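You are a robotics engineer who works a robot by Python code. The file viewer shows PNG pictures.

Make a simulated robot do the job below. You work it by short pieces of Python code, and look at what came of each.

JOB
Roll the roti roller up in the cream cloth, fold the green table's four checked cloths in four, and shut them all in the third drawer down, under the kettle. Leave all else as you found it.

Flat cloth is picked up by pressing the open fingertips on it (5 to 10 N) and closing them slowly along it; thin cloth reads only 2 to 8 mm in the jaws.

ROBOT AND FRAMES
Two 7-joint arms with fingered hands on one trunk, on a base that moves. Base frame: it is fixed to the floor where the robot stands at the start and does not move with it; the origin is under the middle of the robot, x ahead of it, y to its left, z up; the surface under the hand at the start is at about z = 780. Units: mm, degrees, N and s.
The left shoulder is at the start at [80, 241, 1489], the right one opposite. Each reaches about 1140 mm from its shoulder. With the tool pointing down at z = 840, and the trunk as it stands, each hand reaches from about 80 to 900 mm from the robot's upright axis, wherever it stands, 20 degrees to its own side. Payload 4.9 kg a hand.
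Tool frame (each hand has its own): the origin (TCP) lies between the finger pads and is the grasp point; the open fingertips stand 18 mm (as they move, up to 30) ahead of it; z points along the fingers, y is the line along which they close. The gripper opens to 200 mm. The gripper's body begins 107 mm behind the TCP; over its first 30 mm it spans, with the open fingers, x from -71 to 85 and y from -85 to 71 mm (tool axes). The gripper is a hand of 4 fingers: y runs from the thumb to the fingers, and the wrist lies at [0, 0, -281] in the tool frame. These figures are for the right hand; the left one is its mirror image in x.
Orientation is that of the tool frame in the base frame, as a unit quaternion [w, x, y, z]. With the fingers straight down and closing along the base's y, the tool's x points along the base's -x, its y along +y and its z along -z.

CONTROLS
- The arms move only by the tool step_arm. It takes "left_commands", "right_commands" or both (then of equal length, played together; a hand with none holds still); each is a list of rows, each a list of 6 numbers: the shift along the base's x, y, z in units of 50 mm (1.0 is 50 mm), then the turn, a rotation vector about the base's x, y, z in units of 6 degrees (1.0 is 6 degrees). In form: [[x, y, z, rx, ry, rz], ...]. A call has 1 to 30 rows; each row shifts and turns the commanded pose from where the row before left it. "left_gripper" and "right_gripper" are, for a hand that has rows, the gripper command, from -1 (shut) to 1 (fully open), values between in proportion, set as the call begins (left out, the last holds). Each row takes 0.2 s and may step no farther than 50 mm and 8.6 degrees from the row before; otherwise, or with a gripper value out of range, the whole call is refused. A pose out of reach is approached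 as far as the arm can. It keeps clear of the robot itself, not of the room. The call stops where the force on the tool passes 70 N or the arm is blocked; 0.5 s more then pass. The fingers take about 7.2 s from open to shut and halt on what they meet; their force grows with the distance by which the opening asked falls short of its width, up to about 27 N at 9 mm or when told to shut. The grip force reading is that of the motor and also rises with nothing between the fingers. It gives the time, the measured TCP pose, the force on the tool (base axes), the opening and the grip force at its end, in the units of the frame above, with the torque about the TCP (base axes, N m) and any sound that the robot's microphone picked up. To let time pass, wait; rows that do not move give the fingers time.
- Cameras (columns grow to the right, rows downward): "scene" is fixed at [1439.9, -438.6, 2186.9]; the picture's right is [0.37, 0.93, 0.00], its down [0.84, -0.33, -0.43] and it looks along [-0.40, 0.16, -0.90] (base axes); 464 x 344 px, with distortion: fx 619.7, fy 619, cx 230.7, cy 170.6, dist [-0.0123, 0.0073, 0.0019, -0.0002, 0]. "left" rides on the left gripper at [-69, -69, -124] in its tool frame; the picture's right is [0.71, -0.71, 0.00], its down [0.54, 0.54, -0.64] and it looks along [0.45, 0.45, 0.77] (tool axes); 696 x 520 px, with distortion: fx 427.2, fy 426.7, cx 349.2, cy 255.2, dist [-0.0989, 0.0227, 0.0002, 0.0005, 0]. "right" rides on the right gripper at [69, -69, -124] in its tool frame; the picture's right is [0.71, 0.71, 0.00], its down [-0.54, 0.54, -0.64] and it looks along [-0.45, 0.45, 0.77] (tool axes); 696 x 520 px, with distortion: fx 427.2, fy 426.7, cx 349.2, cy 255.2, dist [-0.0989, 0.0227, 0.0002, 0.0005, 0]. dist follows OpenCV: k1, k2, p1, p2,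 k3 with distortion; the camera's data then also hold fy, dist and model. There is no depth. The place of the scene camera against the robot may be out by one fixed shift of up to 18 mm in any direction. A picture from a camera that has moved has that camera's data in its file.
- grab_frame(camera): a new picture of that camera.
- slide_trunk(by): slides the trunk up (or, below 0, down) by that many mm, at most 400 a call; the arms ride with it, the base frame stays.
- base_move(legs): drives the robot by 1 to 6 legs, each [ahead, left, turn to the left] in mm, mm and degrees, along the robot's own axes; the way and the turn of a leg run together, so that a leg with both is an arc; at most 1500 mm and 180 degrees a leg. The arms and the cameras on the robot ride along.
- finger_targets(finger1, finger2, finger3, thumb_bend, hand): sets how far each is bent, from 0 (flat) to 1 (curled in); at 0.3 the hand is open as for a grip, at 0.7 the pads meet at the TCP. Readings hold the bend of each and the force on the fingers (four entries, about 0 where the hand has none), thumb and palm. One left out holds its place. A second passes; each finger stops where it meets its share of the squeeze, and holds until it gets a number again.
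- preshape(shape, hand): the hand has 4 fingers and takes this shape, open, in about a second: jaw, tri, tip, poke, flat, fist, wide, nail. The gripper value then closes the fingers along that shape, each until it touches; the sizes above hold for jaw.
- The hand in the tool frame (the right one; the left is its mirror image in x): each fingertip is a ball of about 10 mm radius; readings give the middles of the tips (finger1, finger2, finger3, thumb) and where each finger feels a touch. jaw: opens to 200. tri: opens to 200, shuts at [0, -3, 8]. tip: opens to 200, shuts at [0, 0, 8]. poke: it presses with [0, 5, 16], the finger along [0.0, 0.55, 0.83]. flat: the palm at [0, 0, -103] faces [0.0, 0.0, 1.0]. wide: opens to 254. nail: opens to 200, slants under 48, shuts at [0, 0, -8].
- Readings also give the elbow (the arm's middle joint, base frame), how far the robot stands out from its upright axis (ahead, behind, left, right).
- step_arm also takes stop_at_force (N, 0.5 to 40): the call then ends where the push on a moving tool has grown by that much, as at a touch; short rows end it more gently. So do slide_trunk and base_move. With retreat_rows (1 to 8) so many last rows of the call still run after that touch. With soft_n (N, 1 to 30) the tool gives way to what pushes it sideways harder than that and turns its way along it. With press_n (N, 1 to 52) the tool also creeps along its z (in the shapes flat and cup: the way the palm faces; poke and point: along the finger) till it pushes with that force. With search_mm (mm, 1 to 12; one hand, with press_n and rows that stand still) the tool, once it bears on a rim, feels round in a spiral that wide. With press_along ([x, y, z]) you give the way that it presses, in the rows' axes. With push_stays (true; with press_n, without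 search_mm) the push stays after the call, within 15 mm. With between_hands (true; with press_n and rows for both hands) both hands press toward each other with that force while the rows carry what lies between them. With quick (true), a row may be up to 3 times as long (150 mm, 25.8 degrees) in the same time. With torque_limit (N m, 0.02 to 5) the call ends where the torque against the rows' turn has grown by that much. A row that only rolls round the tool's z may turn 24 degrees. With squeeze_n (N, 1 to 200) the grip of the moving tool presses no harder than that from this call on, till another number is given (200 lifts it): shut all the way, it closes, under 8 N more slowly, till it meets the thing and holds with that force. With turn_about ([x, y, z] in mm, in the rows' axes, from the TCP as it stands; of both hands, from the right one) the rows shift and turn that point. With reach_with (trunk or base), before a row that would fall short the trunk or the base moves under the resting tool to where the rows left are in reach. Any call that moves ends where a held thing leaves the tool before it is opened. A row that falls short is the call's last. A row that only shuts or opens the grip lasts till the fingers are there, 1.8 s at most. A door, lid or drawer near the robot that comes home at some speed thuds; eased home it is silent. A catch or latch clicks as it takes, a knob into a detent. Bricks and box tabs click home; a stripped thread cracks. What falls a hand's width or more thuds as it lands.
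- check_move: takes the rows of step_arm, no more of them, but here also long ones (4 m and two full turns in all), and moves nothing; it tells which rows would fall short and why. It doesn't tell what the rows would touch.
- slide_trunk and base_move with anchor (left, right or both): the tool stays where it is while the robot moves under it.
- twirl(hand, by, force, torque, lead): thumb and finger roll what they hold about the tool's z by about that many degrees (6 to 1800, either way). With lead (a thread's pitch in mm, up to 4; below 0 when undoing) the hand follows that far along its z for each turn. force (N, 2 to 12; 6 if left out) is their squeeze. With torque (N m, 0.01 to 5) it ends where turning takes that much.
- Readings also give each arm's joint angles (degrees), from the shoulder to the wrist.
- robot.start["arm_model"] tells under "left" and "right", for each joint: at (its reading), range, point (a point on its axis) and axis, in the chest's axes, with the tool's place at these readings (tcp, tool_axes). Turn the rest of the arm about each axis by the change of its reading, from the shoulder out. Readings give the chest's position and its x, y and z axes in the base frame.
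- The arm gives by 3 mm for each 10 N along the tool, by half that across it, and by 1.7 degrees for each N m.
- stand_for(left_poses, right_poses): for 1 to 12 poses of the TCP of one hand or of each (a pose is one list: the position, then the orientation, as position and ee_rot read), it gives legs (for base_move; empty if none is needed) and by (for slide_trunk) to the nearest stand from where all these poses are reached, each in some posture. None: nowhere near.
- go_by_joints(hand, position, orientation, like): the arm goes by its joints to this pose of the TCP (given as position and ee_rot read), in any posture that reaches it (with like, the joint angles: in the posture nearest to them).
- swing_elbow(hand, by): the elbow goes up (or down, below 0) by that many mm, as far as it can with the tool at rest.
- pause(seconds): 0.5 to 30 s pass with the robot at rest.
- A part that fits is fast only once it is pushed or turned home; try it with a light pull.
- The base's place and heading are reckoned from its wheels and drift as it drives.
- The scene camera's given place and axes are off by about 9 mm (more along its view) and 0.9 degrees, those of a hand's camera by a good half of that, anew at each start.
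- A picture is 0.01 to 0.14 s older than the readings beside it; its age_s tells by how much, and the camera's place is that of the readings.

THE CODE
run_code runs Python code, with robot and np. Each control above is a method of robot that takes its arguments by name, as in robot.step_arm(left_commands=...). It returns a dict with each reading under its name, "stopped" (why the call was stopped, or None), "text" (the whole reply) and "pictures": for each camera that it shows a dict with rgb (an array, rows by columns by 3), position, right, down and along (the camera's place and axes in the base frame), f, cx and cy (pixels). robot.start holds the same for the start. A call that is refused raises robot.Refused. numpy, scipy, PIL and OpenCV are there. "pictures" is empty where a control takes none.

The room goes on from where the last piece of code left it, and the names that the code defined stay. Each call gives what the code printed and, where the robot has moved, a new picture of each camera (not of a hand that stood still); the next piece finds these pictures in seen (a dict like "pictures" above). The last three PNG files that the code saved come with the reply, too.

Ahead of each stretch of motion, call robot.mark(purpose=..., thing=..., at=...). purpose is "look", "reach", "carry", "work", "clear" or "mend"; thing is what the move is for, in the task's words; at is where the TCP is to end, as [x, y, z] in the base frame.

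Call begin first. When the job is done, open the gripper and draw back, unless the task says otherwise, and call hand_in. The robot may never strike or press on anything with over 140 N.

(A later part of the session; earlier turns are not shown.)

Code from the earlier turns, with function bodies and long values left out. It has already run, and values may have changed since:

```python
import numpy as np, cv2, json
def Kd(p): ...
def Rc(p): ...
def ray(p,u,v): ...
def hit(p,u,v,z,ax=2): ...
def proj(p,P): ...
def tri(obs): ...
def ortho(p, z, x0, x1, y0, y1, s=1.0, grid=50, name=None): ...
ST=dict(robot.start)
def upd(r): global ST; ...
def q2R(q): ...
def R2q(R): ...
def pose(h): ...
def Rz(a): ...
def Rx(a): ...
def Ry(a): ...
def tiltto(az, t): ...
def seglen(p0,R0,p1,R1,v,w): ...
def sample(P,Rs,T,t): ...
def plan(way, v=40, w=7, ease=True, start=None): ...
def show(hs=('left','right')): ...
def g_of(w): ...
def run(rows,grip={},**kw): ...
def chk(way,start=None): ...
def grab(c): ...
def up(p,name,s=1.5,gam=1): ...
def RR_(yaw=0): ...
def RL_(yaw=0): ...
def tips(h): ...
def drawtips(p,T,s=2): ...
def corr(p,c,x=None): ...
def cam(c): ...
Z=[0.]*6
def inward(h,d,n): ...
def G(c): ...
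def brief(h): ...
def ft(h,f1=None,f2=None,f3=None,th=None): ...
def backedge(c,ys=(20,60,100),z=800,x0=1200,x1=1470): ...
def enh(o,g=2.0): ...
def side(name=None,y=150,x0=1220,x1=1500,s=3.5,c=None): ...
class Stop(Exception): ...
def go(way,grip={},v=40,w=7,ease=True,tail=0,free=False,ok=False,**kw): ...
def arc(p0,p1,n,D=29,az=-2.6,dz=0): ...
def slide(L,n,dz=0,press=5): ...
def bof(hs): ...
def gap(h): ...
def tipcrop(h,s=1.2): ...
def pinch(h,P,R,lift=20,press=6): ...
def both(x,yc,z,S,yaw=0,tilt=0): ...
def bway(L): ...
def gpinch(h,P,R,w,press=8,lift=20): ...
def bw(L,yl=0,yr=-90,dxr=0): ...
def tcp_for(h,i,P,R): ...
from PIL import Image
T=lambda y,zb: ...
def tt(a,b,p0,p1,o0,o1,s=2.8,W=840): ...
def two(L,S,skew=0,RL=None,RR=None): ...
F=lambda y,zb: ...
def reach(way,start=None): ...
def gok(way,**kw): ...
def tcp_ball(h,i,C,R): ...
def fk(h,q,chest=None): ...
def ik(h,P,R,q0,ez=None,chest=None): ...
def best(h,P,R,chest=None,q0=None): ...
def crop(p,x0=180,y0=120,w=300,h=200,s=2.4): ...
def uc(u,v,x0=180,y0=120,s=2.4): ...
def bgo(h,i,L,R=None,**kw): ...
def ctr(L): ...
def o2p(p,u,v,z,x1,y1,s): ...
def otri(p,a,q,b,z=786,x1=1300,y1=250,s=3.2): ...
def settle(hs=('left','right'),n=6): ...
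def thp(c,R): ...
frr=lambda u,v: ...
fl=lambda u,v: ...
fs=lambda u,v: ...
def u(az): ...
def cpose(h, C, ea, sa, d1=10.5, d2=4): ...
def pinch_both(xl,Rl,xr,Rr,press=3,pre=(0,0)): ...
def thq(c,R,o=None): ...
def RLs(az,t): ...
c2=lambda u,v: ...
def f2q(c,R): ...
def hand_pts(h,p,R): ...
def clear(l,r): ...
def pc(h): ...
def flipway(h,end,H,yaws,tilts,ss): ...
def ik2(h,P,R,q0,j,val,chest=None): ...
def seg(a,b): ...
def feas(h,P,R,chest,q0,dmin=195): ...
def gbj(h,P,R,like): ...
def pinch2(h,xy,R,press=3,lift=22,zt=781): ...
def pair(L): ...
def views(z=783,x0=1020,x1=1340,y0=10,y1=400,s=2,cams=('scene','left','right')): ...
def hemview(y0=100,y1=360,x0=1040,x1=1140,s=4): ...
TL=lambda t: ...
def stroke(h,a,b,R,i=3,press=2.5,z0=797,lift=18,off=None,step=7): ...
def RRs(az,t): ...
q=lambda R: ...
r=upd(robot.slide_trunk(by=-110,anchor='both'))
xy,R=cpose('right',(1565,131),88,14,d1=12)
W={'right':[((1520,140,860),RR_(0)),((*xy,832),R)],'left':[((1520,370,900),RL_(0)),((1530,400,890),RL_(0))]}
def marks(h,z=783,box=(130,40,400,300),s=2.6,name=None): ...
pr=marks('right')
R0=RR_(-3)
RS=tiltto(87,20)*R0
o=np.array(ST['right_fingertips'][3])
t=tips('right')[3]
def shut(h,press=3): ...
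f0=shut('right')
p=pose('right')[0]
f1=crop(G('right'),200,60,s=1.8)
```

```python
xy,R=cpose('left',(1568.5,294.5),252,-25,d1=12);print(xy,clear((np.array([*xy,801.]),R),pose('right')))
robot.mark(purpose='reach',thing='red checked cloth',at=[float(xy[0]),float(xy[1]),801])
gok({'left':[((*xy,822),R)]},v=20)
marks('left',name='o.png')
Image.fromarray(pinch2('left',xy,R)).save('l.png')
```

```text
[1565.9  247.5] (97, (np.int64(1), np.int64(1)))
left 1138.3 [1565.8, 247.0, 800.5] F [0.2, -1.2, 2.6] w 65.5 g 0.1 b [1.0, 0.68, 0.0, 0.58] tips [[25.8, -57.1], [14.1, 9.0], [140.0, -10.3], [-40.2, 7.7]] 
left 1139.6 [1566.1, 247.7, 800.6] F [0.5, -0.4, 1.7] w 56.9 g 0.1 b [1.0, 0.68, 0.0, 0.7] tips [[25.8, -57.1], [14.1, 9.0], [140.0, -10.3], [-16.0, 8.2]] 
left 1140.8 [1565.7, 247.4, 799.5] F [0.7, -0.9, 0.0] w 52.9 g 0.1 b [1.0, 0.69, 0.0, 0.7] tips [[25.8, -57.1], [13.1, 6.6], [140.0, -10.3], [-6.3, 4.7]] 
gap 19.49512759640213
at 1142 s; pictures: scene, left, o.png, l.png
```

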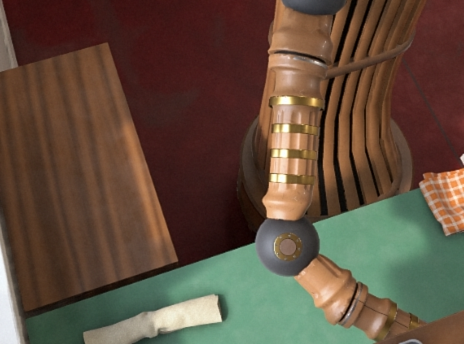

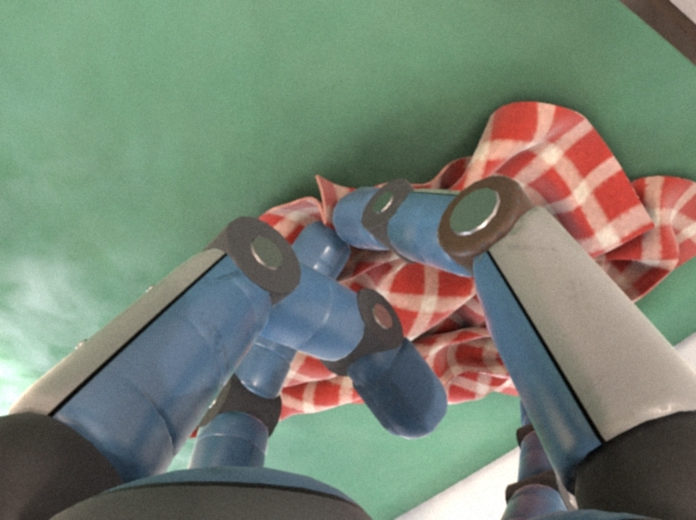

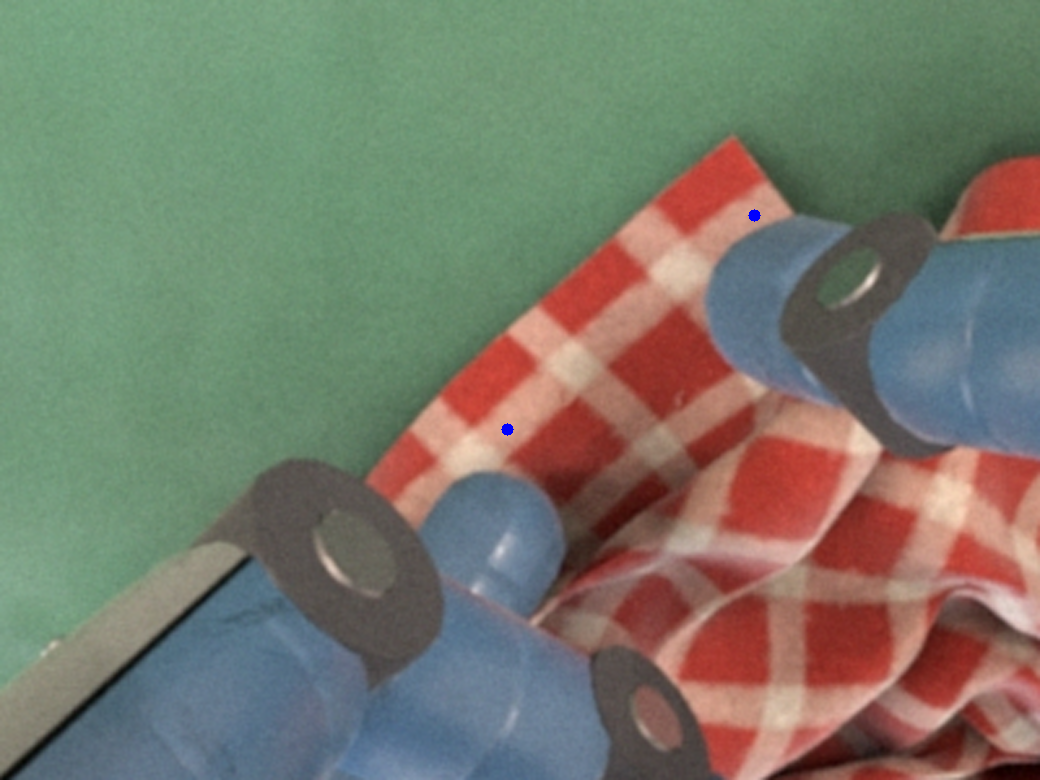

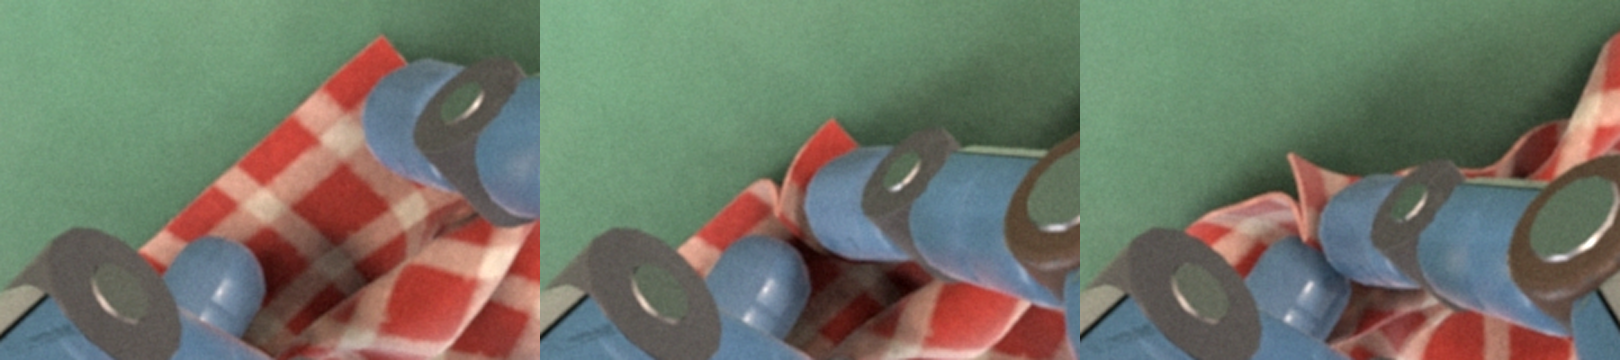

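```python
robot.mark(purpose='carry',thing='red checked cloth',at=[1010,143,1045])
W=pair([(1520,140,870,80,218,10,-6),(1480,150,970,87,220,3,-2),(1430,170,1060,90,222,0,0)])
gok(W,v=25);print(gap('left'),gap('right'))
r=upd(robot.base_move(legs=[[-190,-195,0]]));print(r['stopped'],ST['robot x, y, heading'])
r=upd(robot.slide_trunk(by=105));print(r['stopped'],ST['chest position']);brief('left');brief('right')
```

```text
19.9047732968753 19.364658530425984
None [553.4, 10.2, 0.2]
None [562.1, 8.5, 1451.3]
left 1149.8 [1242.3, 82.1, 1163.9] F [-0.9, -1.3, 0.2] w 52.9 g 0.1 b [1.0, 0.69, 0.0, 0.7] tips [[25.8, -57.1], [13.5, 6.7], [140.0, -10.3], [-6.3, 4.7]] 
right 1149.8 [1242.6, -140.8, 1164.7] F [-0.5, 1.0, -0.6] w 126.4 g 0.1 b [0.0, 0.69, 1.0, 0.71] tips [[140.2, -9.9], [13.2, 6.5], [25.5, -57.2], [-6.1, 5.6]]
at 1150 s; pictures: scene, right, left
```

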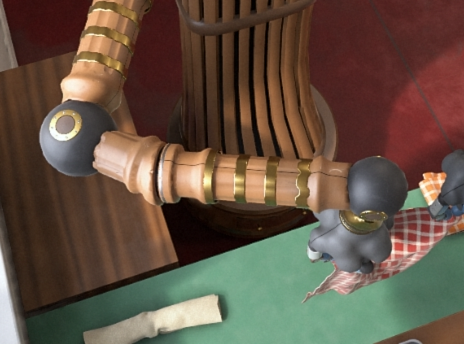

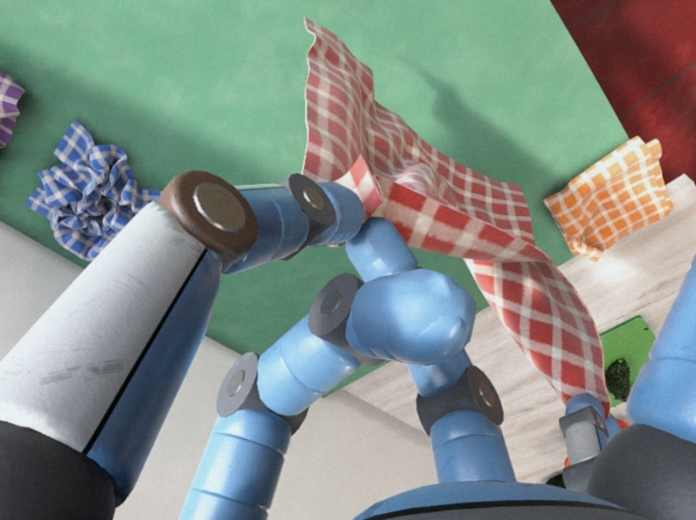

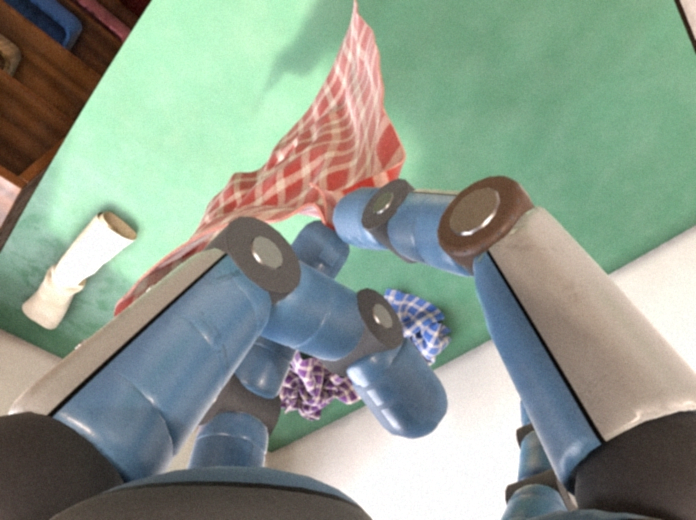

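```python
P={c:G(c) for c in ('scene','left','right')}
print(tri([(P['right'],305,18),(P['scene'],303,302),(P['left'],115,312)]))
print(tri([(P['right'],525,185),(P['left'],356,2)]));print(pc('left'),pc('right'))
Image.fromarray(crop(P['right'],280,0,360,440,2.4)).save('r.png')
Image.fromarray(crop(P['left'],100,0,330,330,2.8)).save('l.png')
Image.fromarray(ortho(P['right'],786,1020,1300,150,430,3,50)).save('o.png')
```

```text
(array([1241.9, -202.4, 1013.3]), array([20. , 33.2, 22. ]))
(array([1215.9,  113.3,  875.1]), array([6.6, 6.6]))
[1242.3   78.5 1158.2] [1243.1 -137.2 1158.7]
at 1153 s; pictures: r.png, l.png, o.png
```

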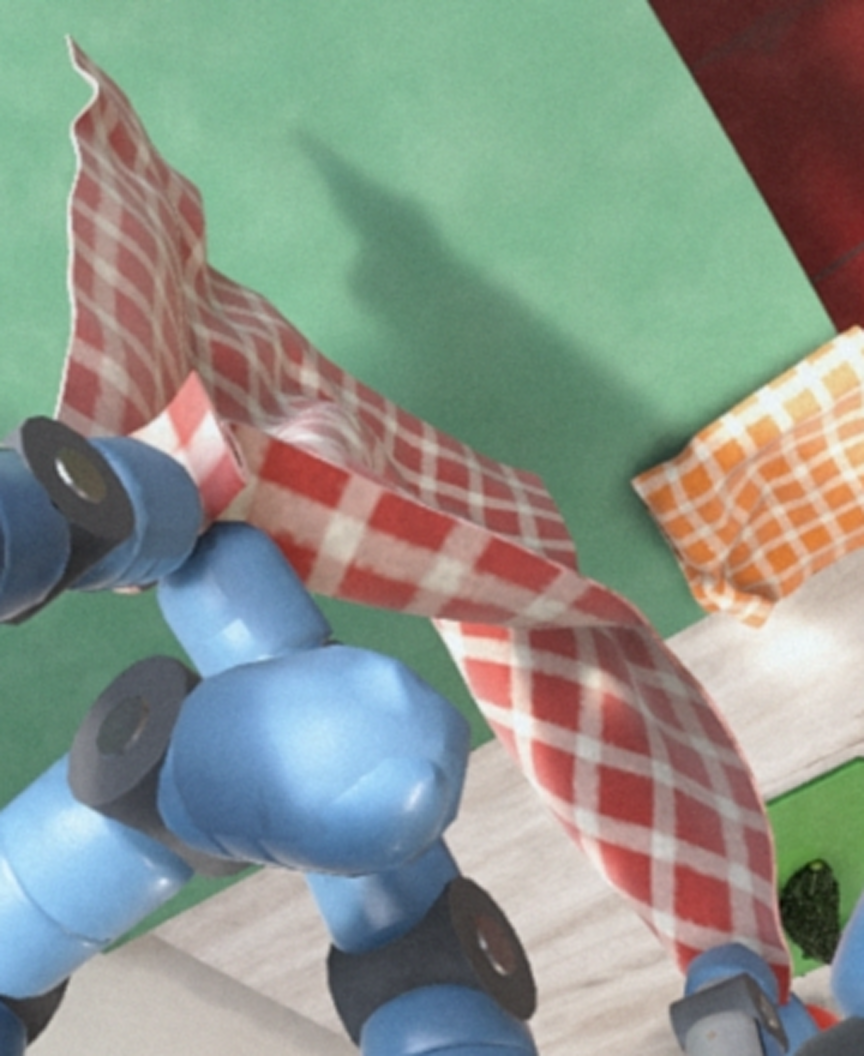

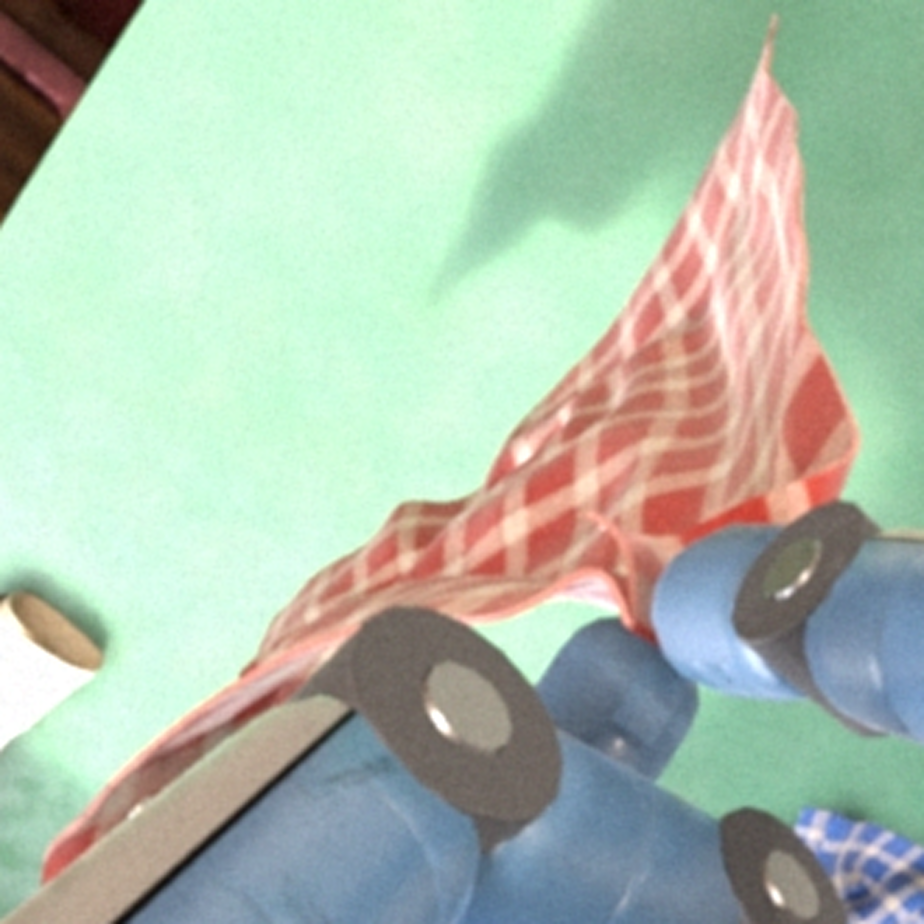

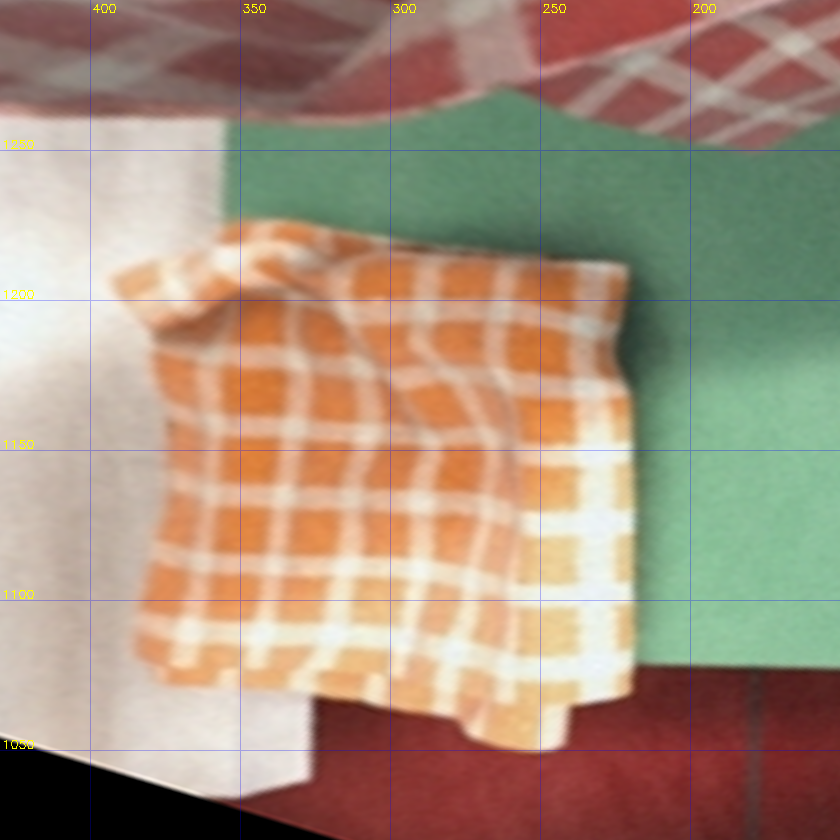

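```python
Image.fromarray(crop(P['scene'],280,170,184,150,5)).save('s.png')
print(tri([(P['right'],309,14.6),(P['scene'],303,302)]))
print(tri([(P['right'],505,197),(P['left'],377,5)]))
```

```text
(array([1251.3, -179.1,  867.1]), array([2.4, 2.4]))
(array([1238.6,  123.6,  857.4]), array([1.2, 1.2]))
at 1153 s; pictures: s.png
```

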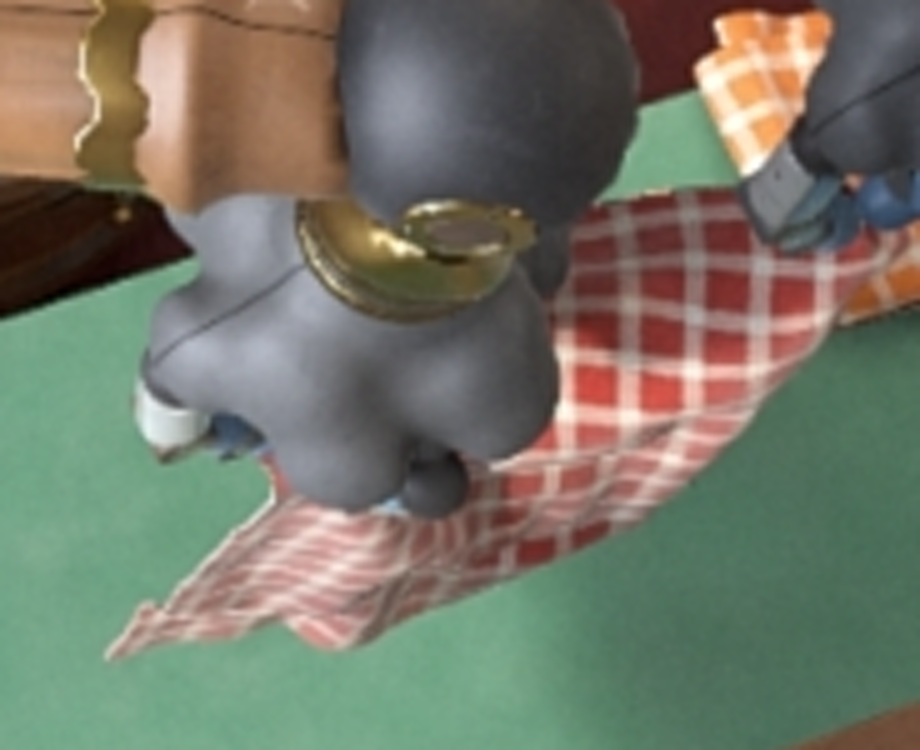

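```python
yc=25
robot.mark(purpose='work',thing='red checked cloth',at=[1298,yc+117,845])
gok(two([(1120,5,1150),(1030,yc,1100),(1015,yc,1048)],234,skew=3),v=30);print(gap('left'),gap('right'))
upd(robot.pause(seconds=.6))
gok(two([(1070,yc,1030),(1125,yc,995),(1185,yc,935),(1240,yc,875),(1272,yc,850),(1296,yc,845)],234,skew=4),v=20)
print(gap('left'),gap('right'))
P=views(cams=('scene',),x0=1020,x1=1320,y0=-160,y1=230,s=2.6)
```

```text
19.9047732968753 19.364658530425984
19.9047732968753 19.364658530425984
at 1162 s; pictures: scene, right, left, s.png
```

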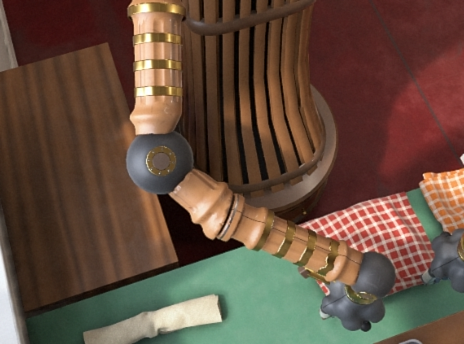

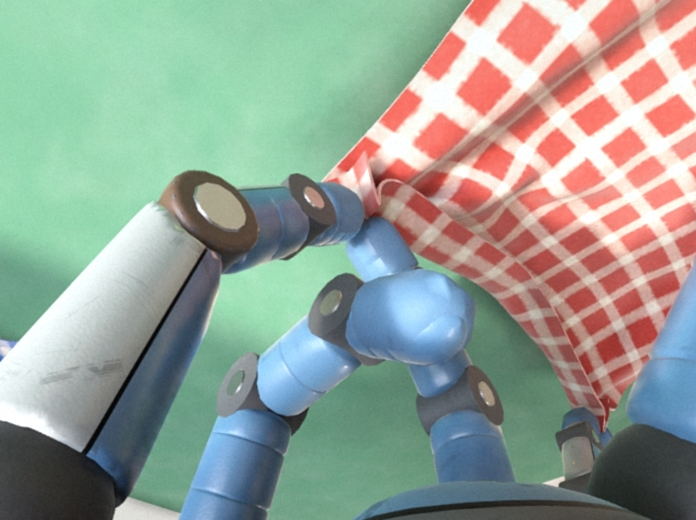

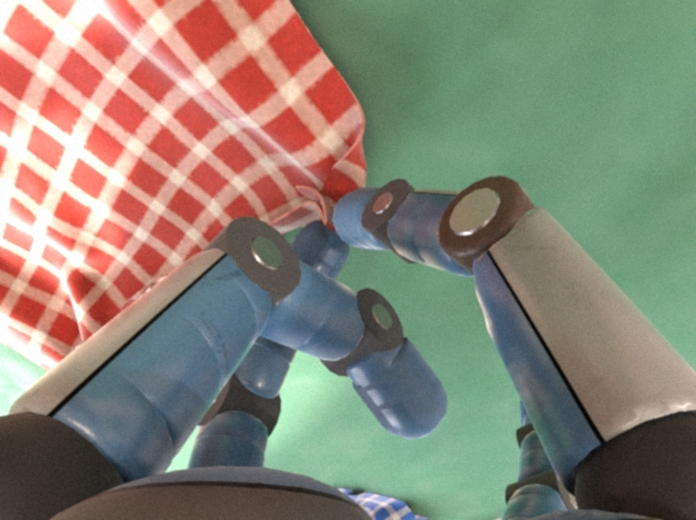

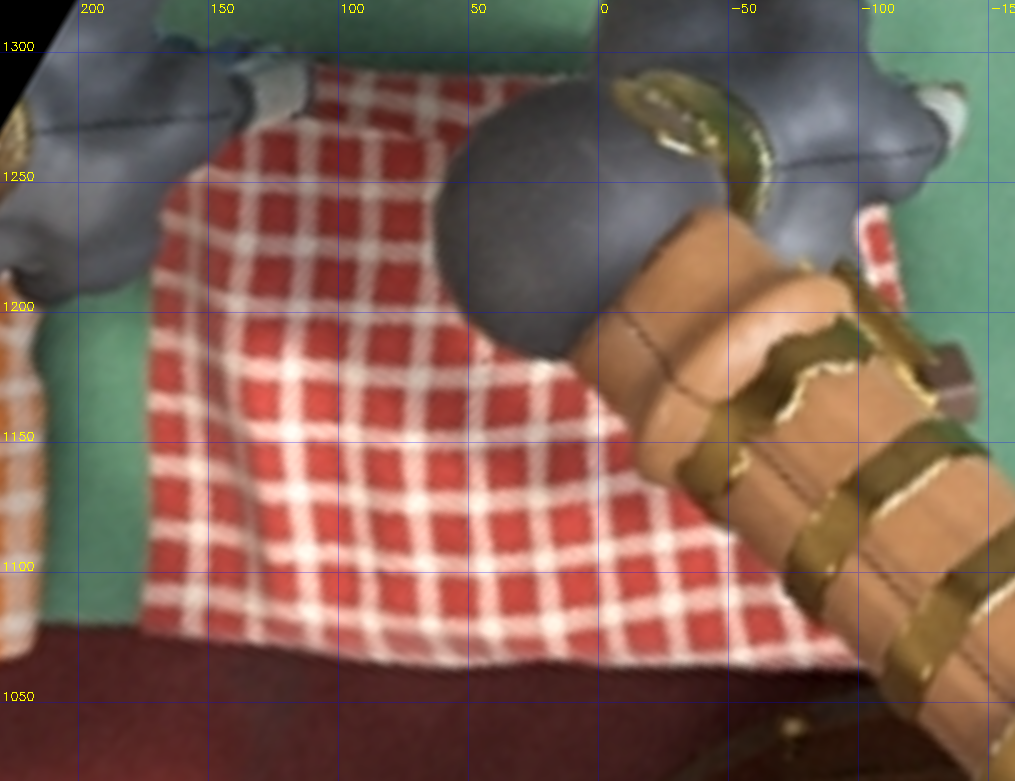

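```python
P=views(cams=('right','left'),x0=1100,x1=1320,y0=-160,y1=230,s=2.6)
Image.fromarray(ortho(G('scene'),783,1030,1150,-150,200,4,25)).save('s.png')
```

```text
at 1163 s; pictures: r.png, l.png, s.png
```

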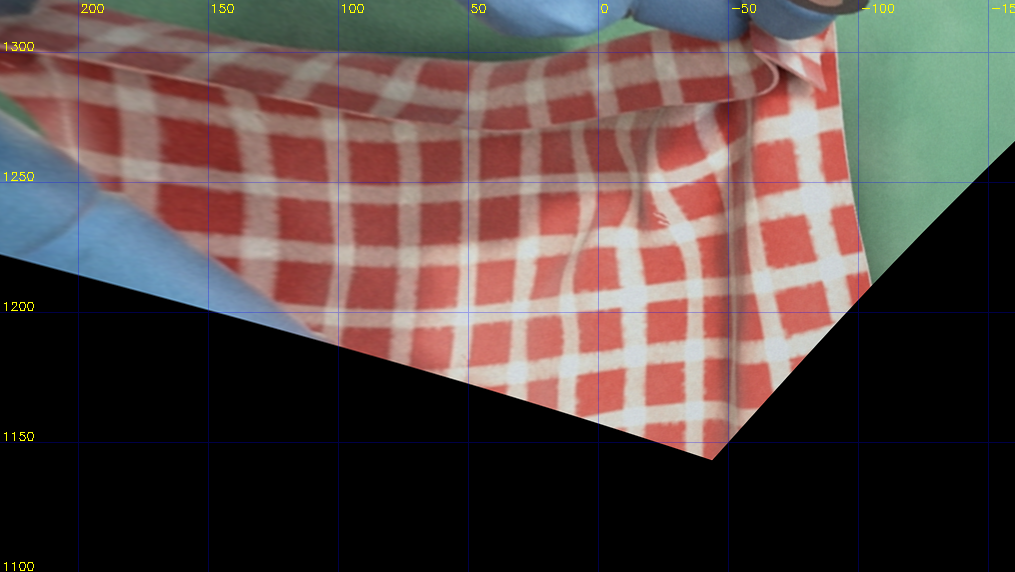

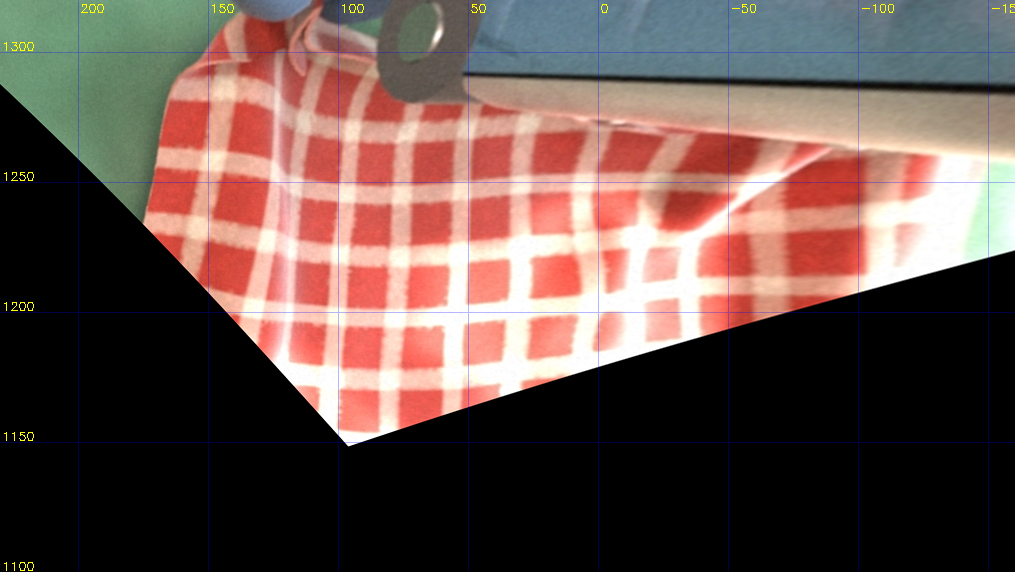

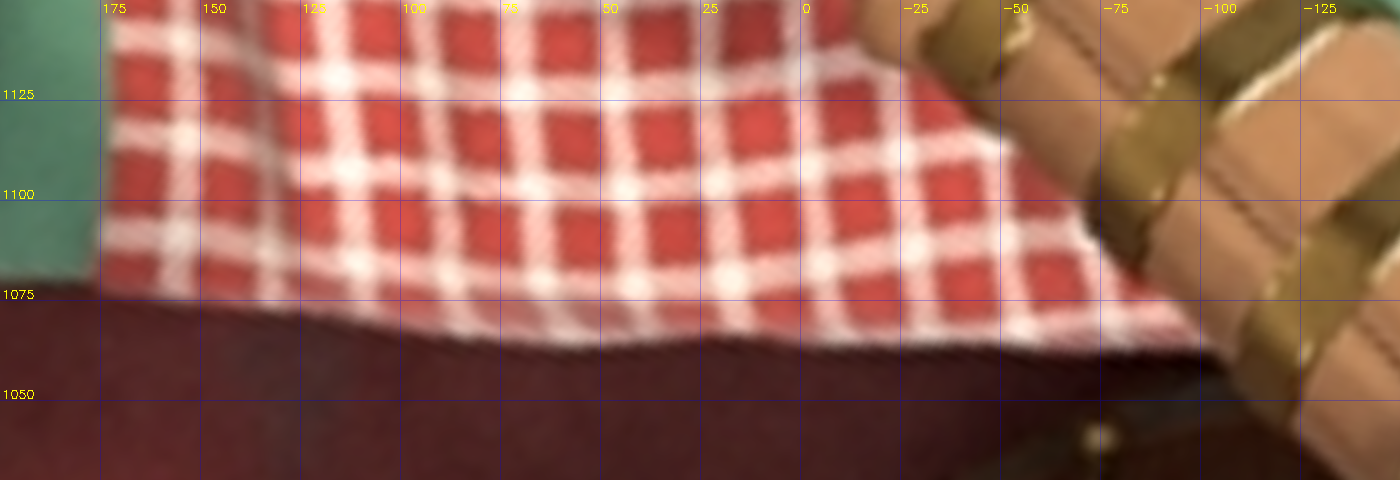

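```python
hv=lambda: ortho(G('scene'),783,1040,1140,yc-175,yc+175,3.6,25)
fr=[hv()]
gok(two([(1315,yc,843)],242,skew=6),v=7);fr.append(hv())
Image.fromarray(np.vstack(fr)).save('s.png');print(gap('left'),gap('right'))
```

```text
19.9047732968753 19.364658530425984
at 1165 s; pictures: scene, right, left, s.png
```

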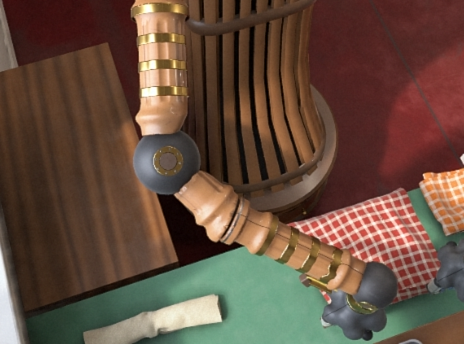

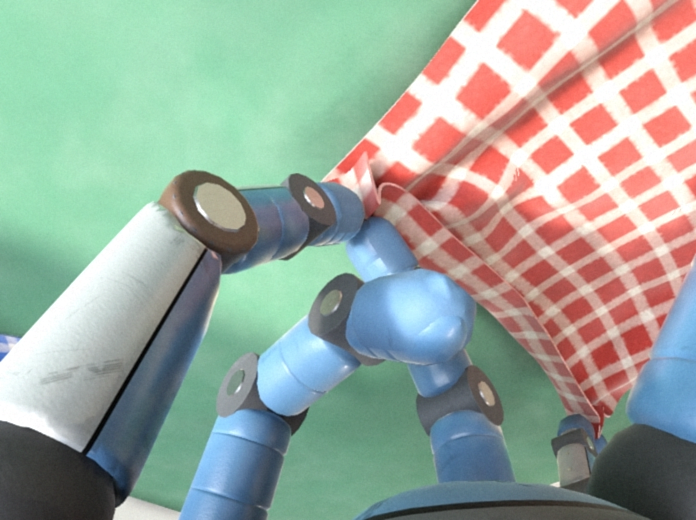

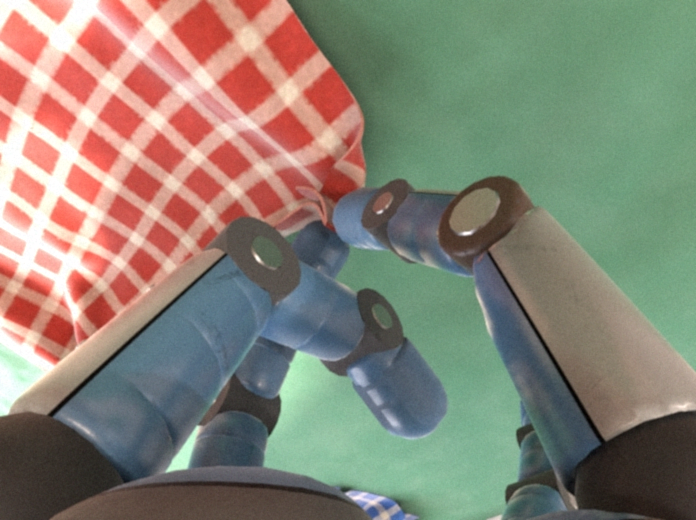

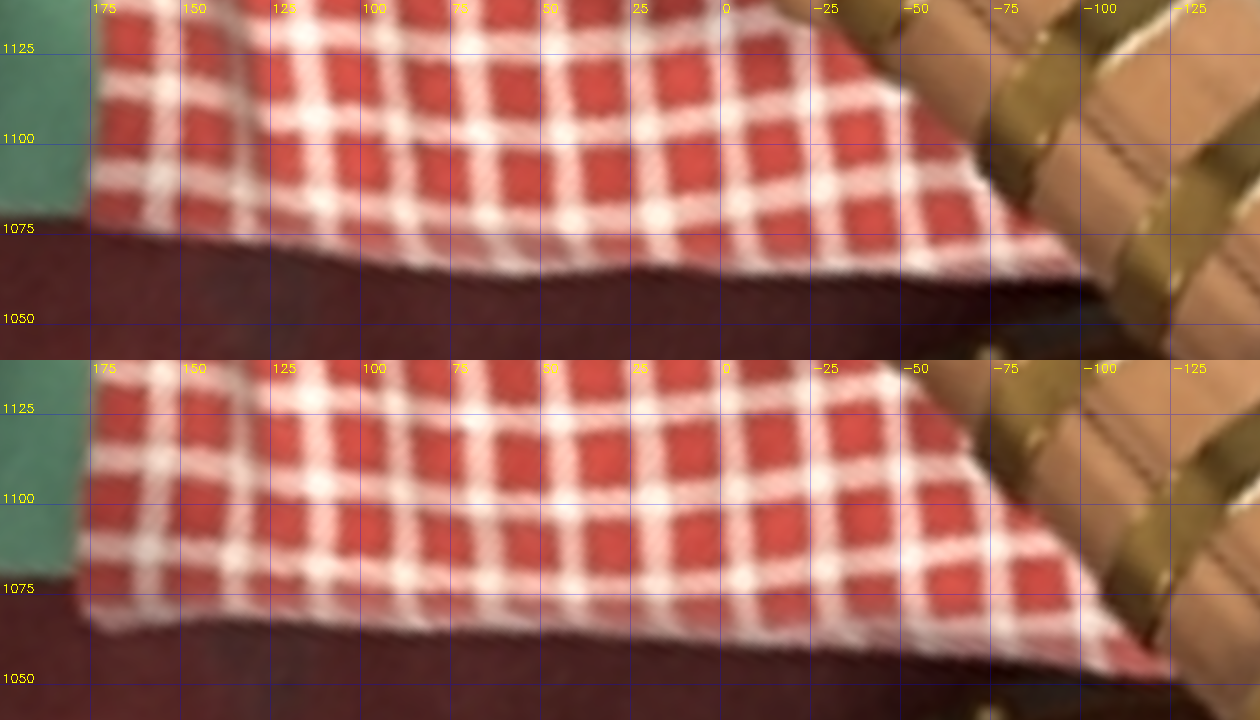

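```python
fr=[hv()]
gok({'left':[(pose('left')[0]+[12,1,-1],None)],'right':[(pose('right')[0]+[2,-1,-1],None)]},v=5);fr.append(hv())
Image.fromarray(np.vstack(fr)).save('s.png');print(gap('left'),gap('right'),pose('left')[0],pose('right')[0])
```

```text
19.9047732968753 19.364658530425984 [1333.5  146.1  841.8] [1311.3  -97.6  841.2]
at 1166 s; pictures: scene, left, s.png
```

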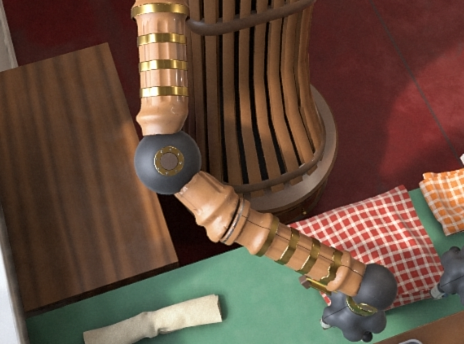

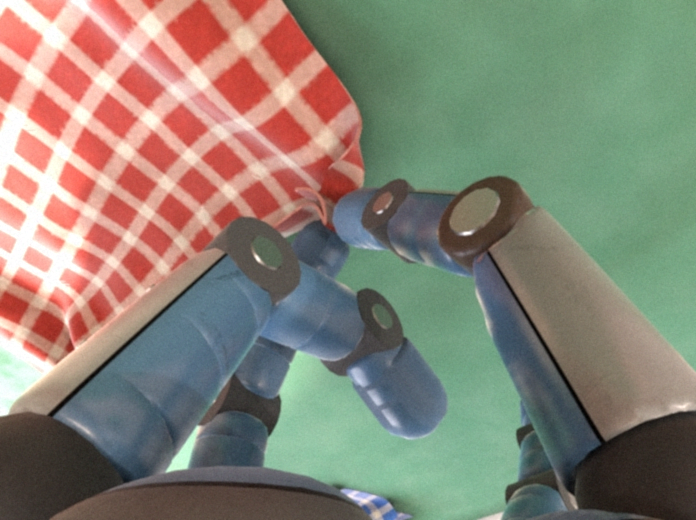

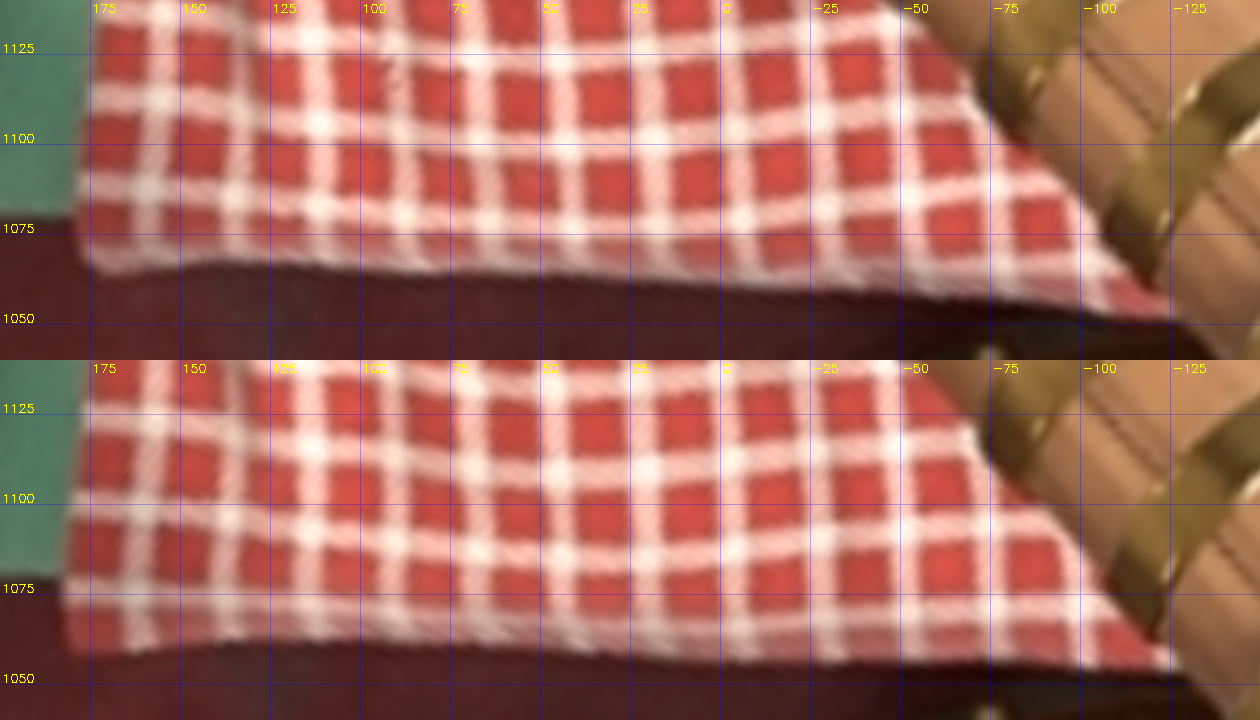

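```python
robot.mark(purpose='work',thing='red checked cloth',at=[1070,148,802])
W=two([(1290,26,885),(1222,27,902),(1152,27,876),(1105,28,840),(1082,28,820)],240,skew=3)
gok(W,v=18);print(gap('left'),gap('right'))
P=views(x0=1020,x1=1260,y0=-160,y1=230,s=2.6)
```

```text
19.9047732968753 19.364658530425984
at 1170 s; pictures: scene, right, left, s.png, l.png, r.png
```

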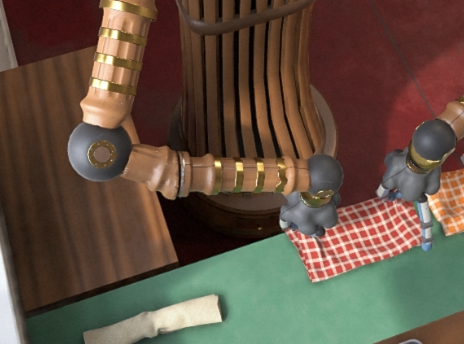

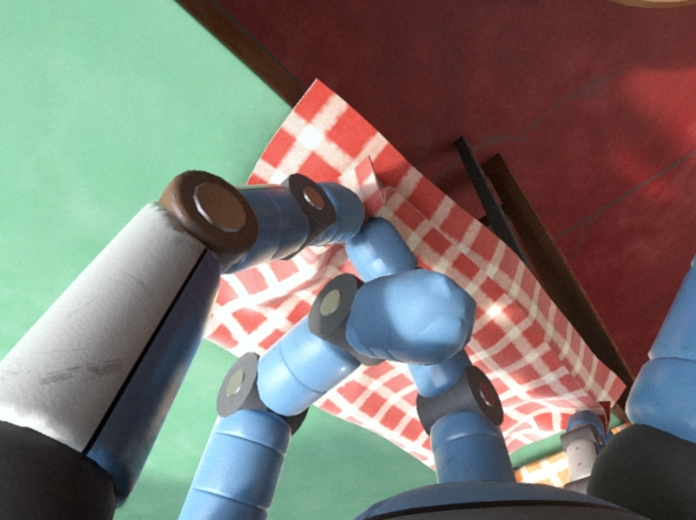

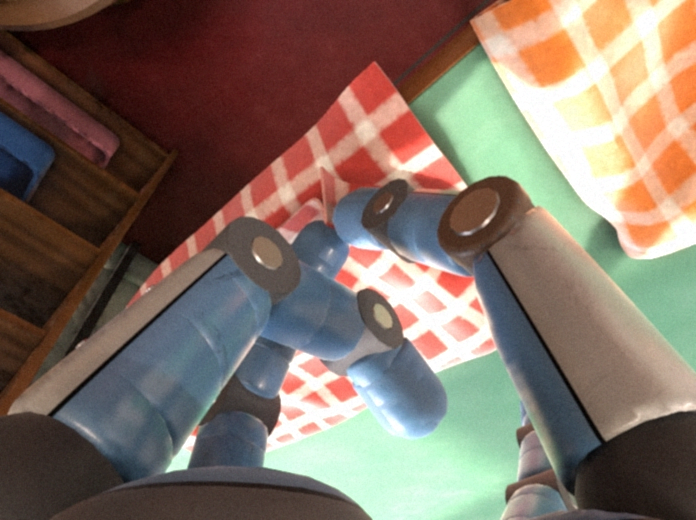

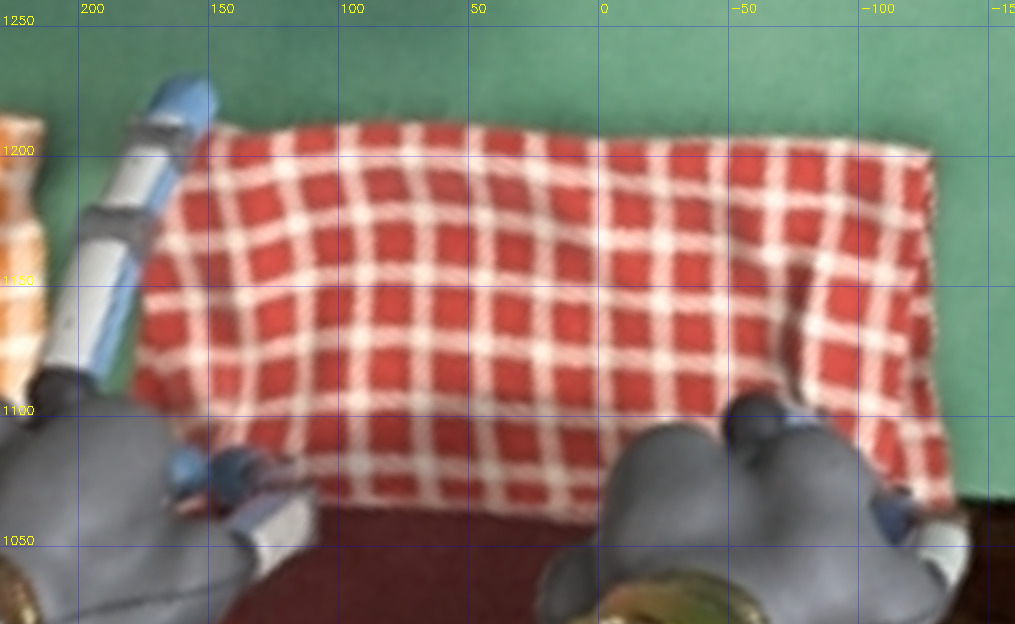

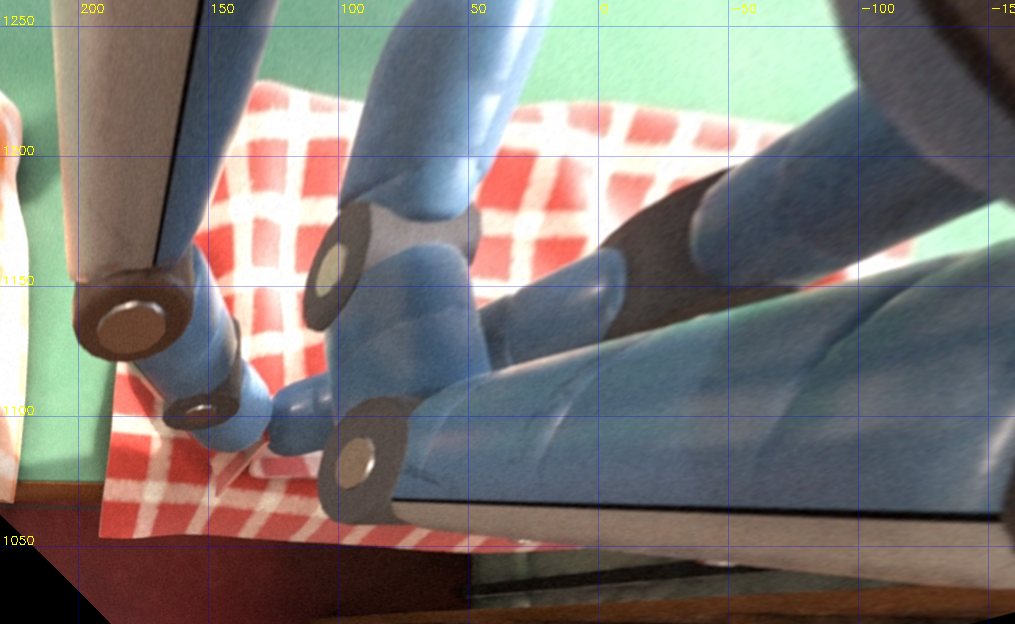

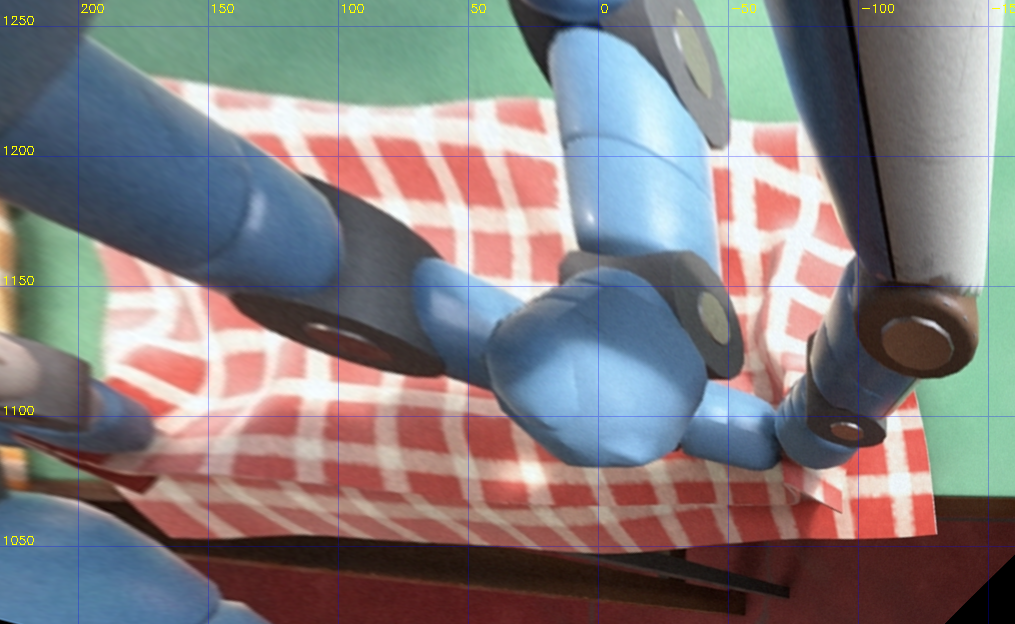

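```python
gok({'left':[((1076,150,810),RL_(0)),((1073,151,802.5),RL_(0))],'right':[((1073,-91,810),RR_(0)),((1070,-91,802.5),RR_(0))]},v=7)
brief('left');brief('right')
robot.mark(purpose='clear',thing='red checked cloth',at=[1075,151,845])
ft('left',None,.68,None,.56);ft('right',None,.68,None,.56)
gok({'left':[((1076,151,845),RL_(0))],'right':[((1073,-91,845),RR_(0))]},v=15)
P=views(x0=1020,x1=1260,y0=-160,y1=230,s=2.6)
```

```text
left 1171.7 [1073.1, 151.1, 802.9] F [0.7, -1.5, -0.7] w 52.9 g 0.1 b [1.0, 0.69, 0.0, 0.7] tips [[25.8, -57.1], [13.5, 6.7], [140.0, -10.3], [-6.3, 4.7]] 
right 1171.7 [1070.0, -90.8, 802.3] F [0.8, 0.7, 1.8] w 126.4 g 0.0 b [0.0, 0.69, 1.0, 0.71] tips [[140.2, -9.9], [13.2, 6.5], [25.5, -57.2], [-6.1, 5.6]] 
left 1172.9 [1073.3, 151.1, 803.0] F [0.3, -1.5, -0.8] w 67.3 g 0.0 b [1.0, 0.68, 0.0, 0.57] tips [[25.8, -57.1], [14.5, 7.6], [140.0, -10.3], [-42.8, 8.7]] 
right 1174.2 [1070.2, -90.8, 802.5] F [0.7, 0.7, 1.8] w 132.5 g 0.0 b [0.0, 0.68, 1.0, 0.56] tips [[140.2, -9.9], [14.6, 7.7], [25.5, -57.2], [-41.6, 6.5]]
at 1176 s; pictures: scene, right, left, s.png, l.png, r.png
```

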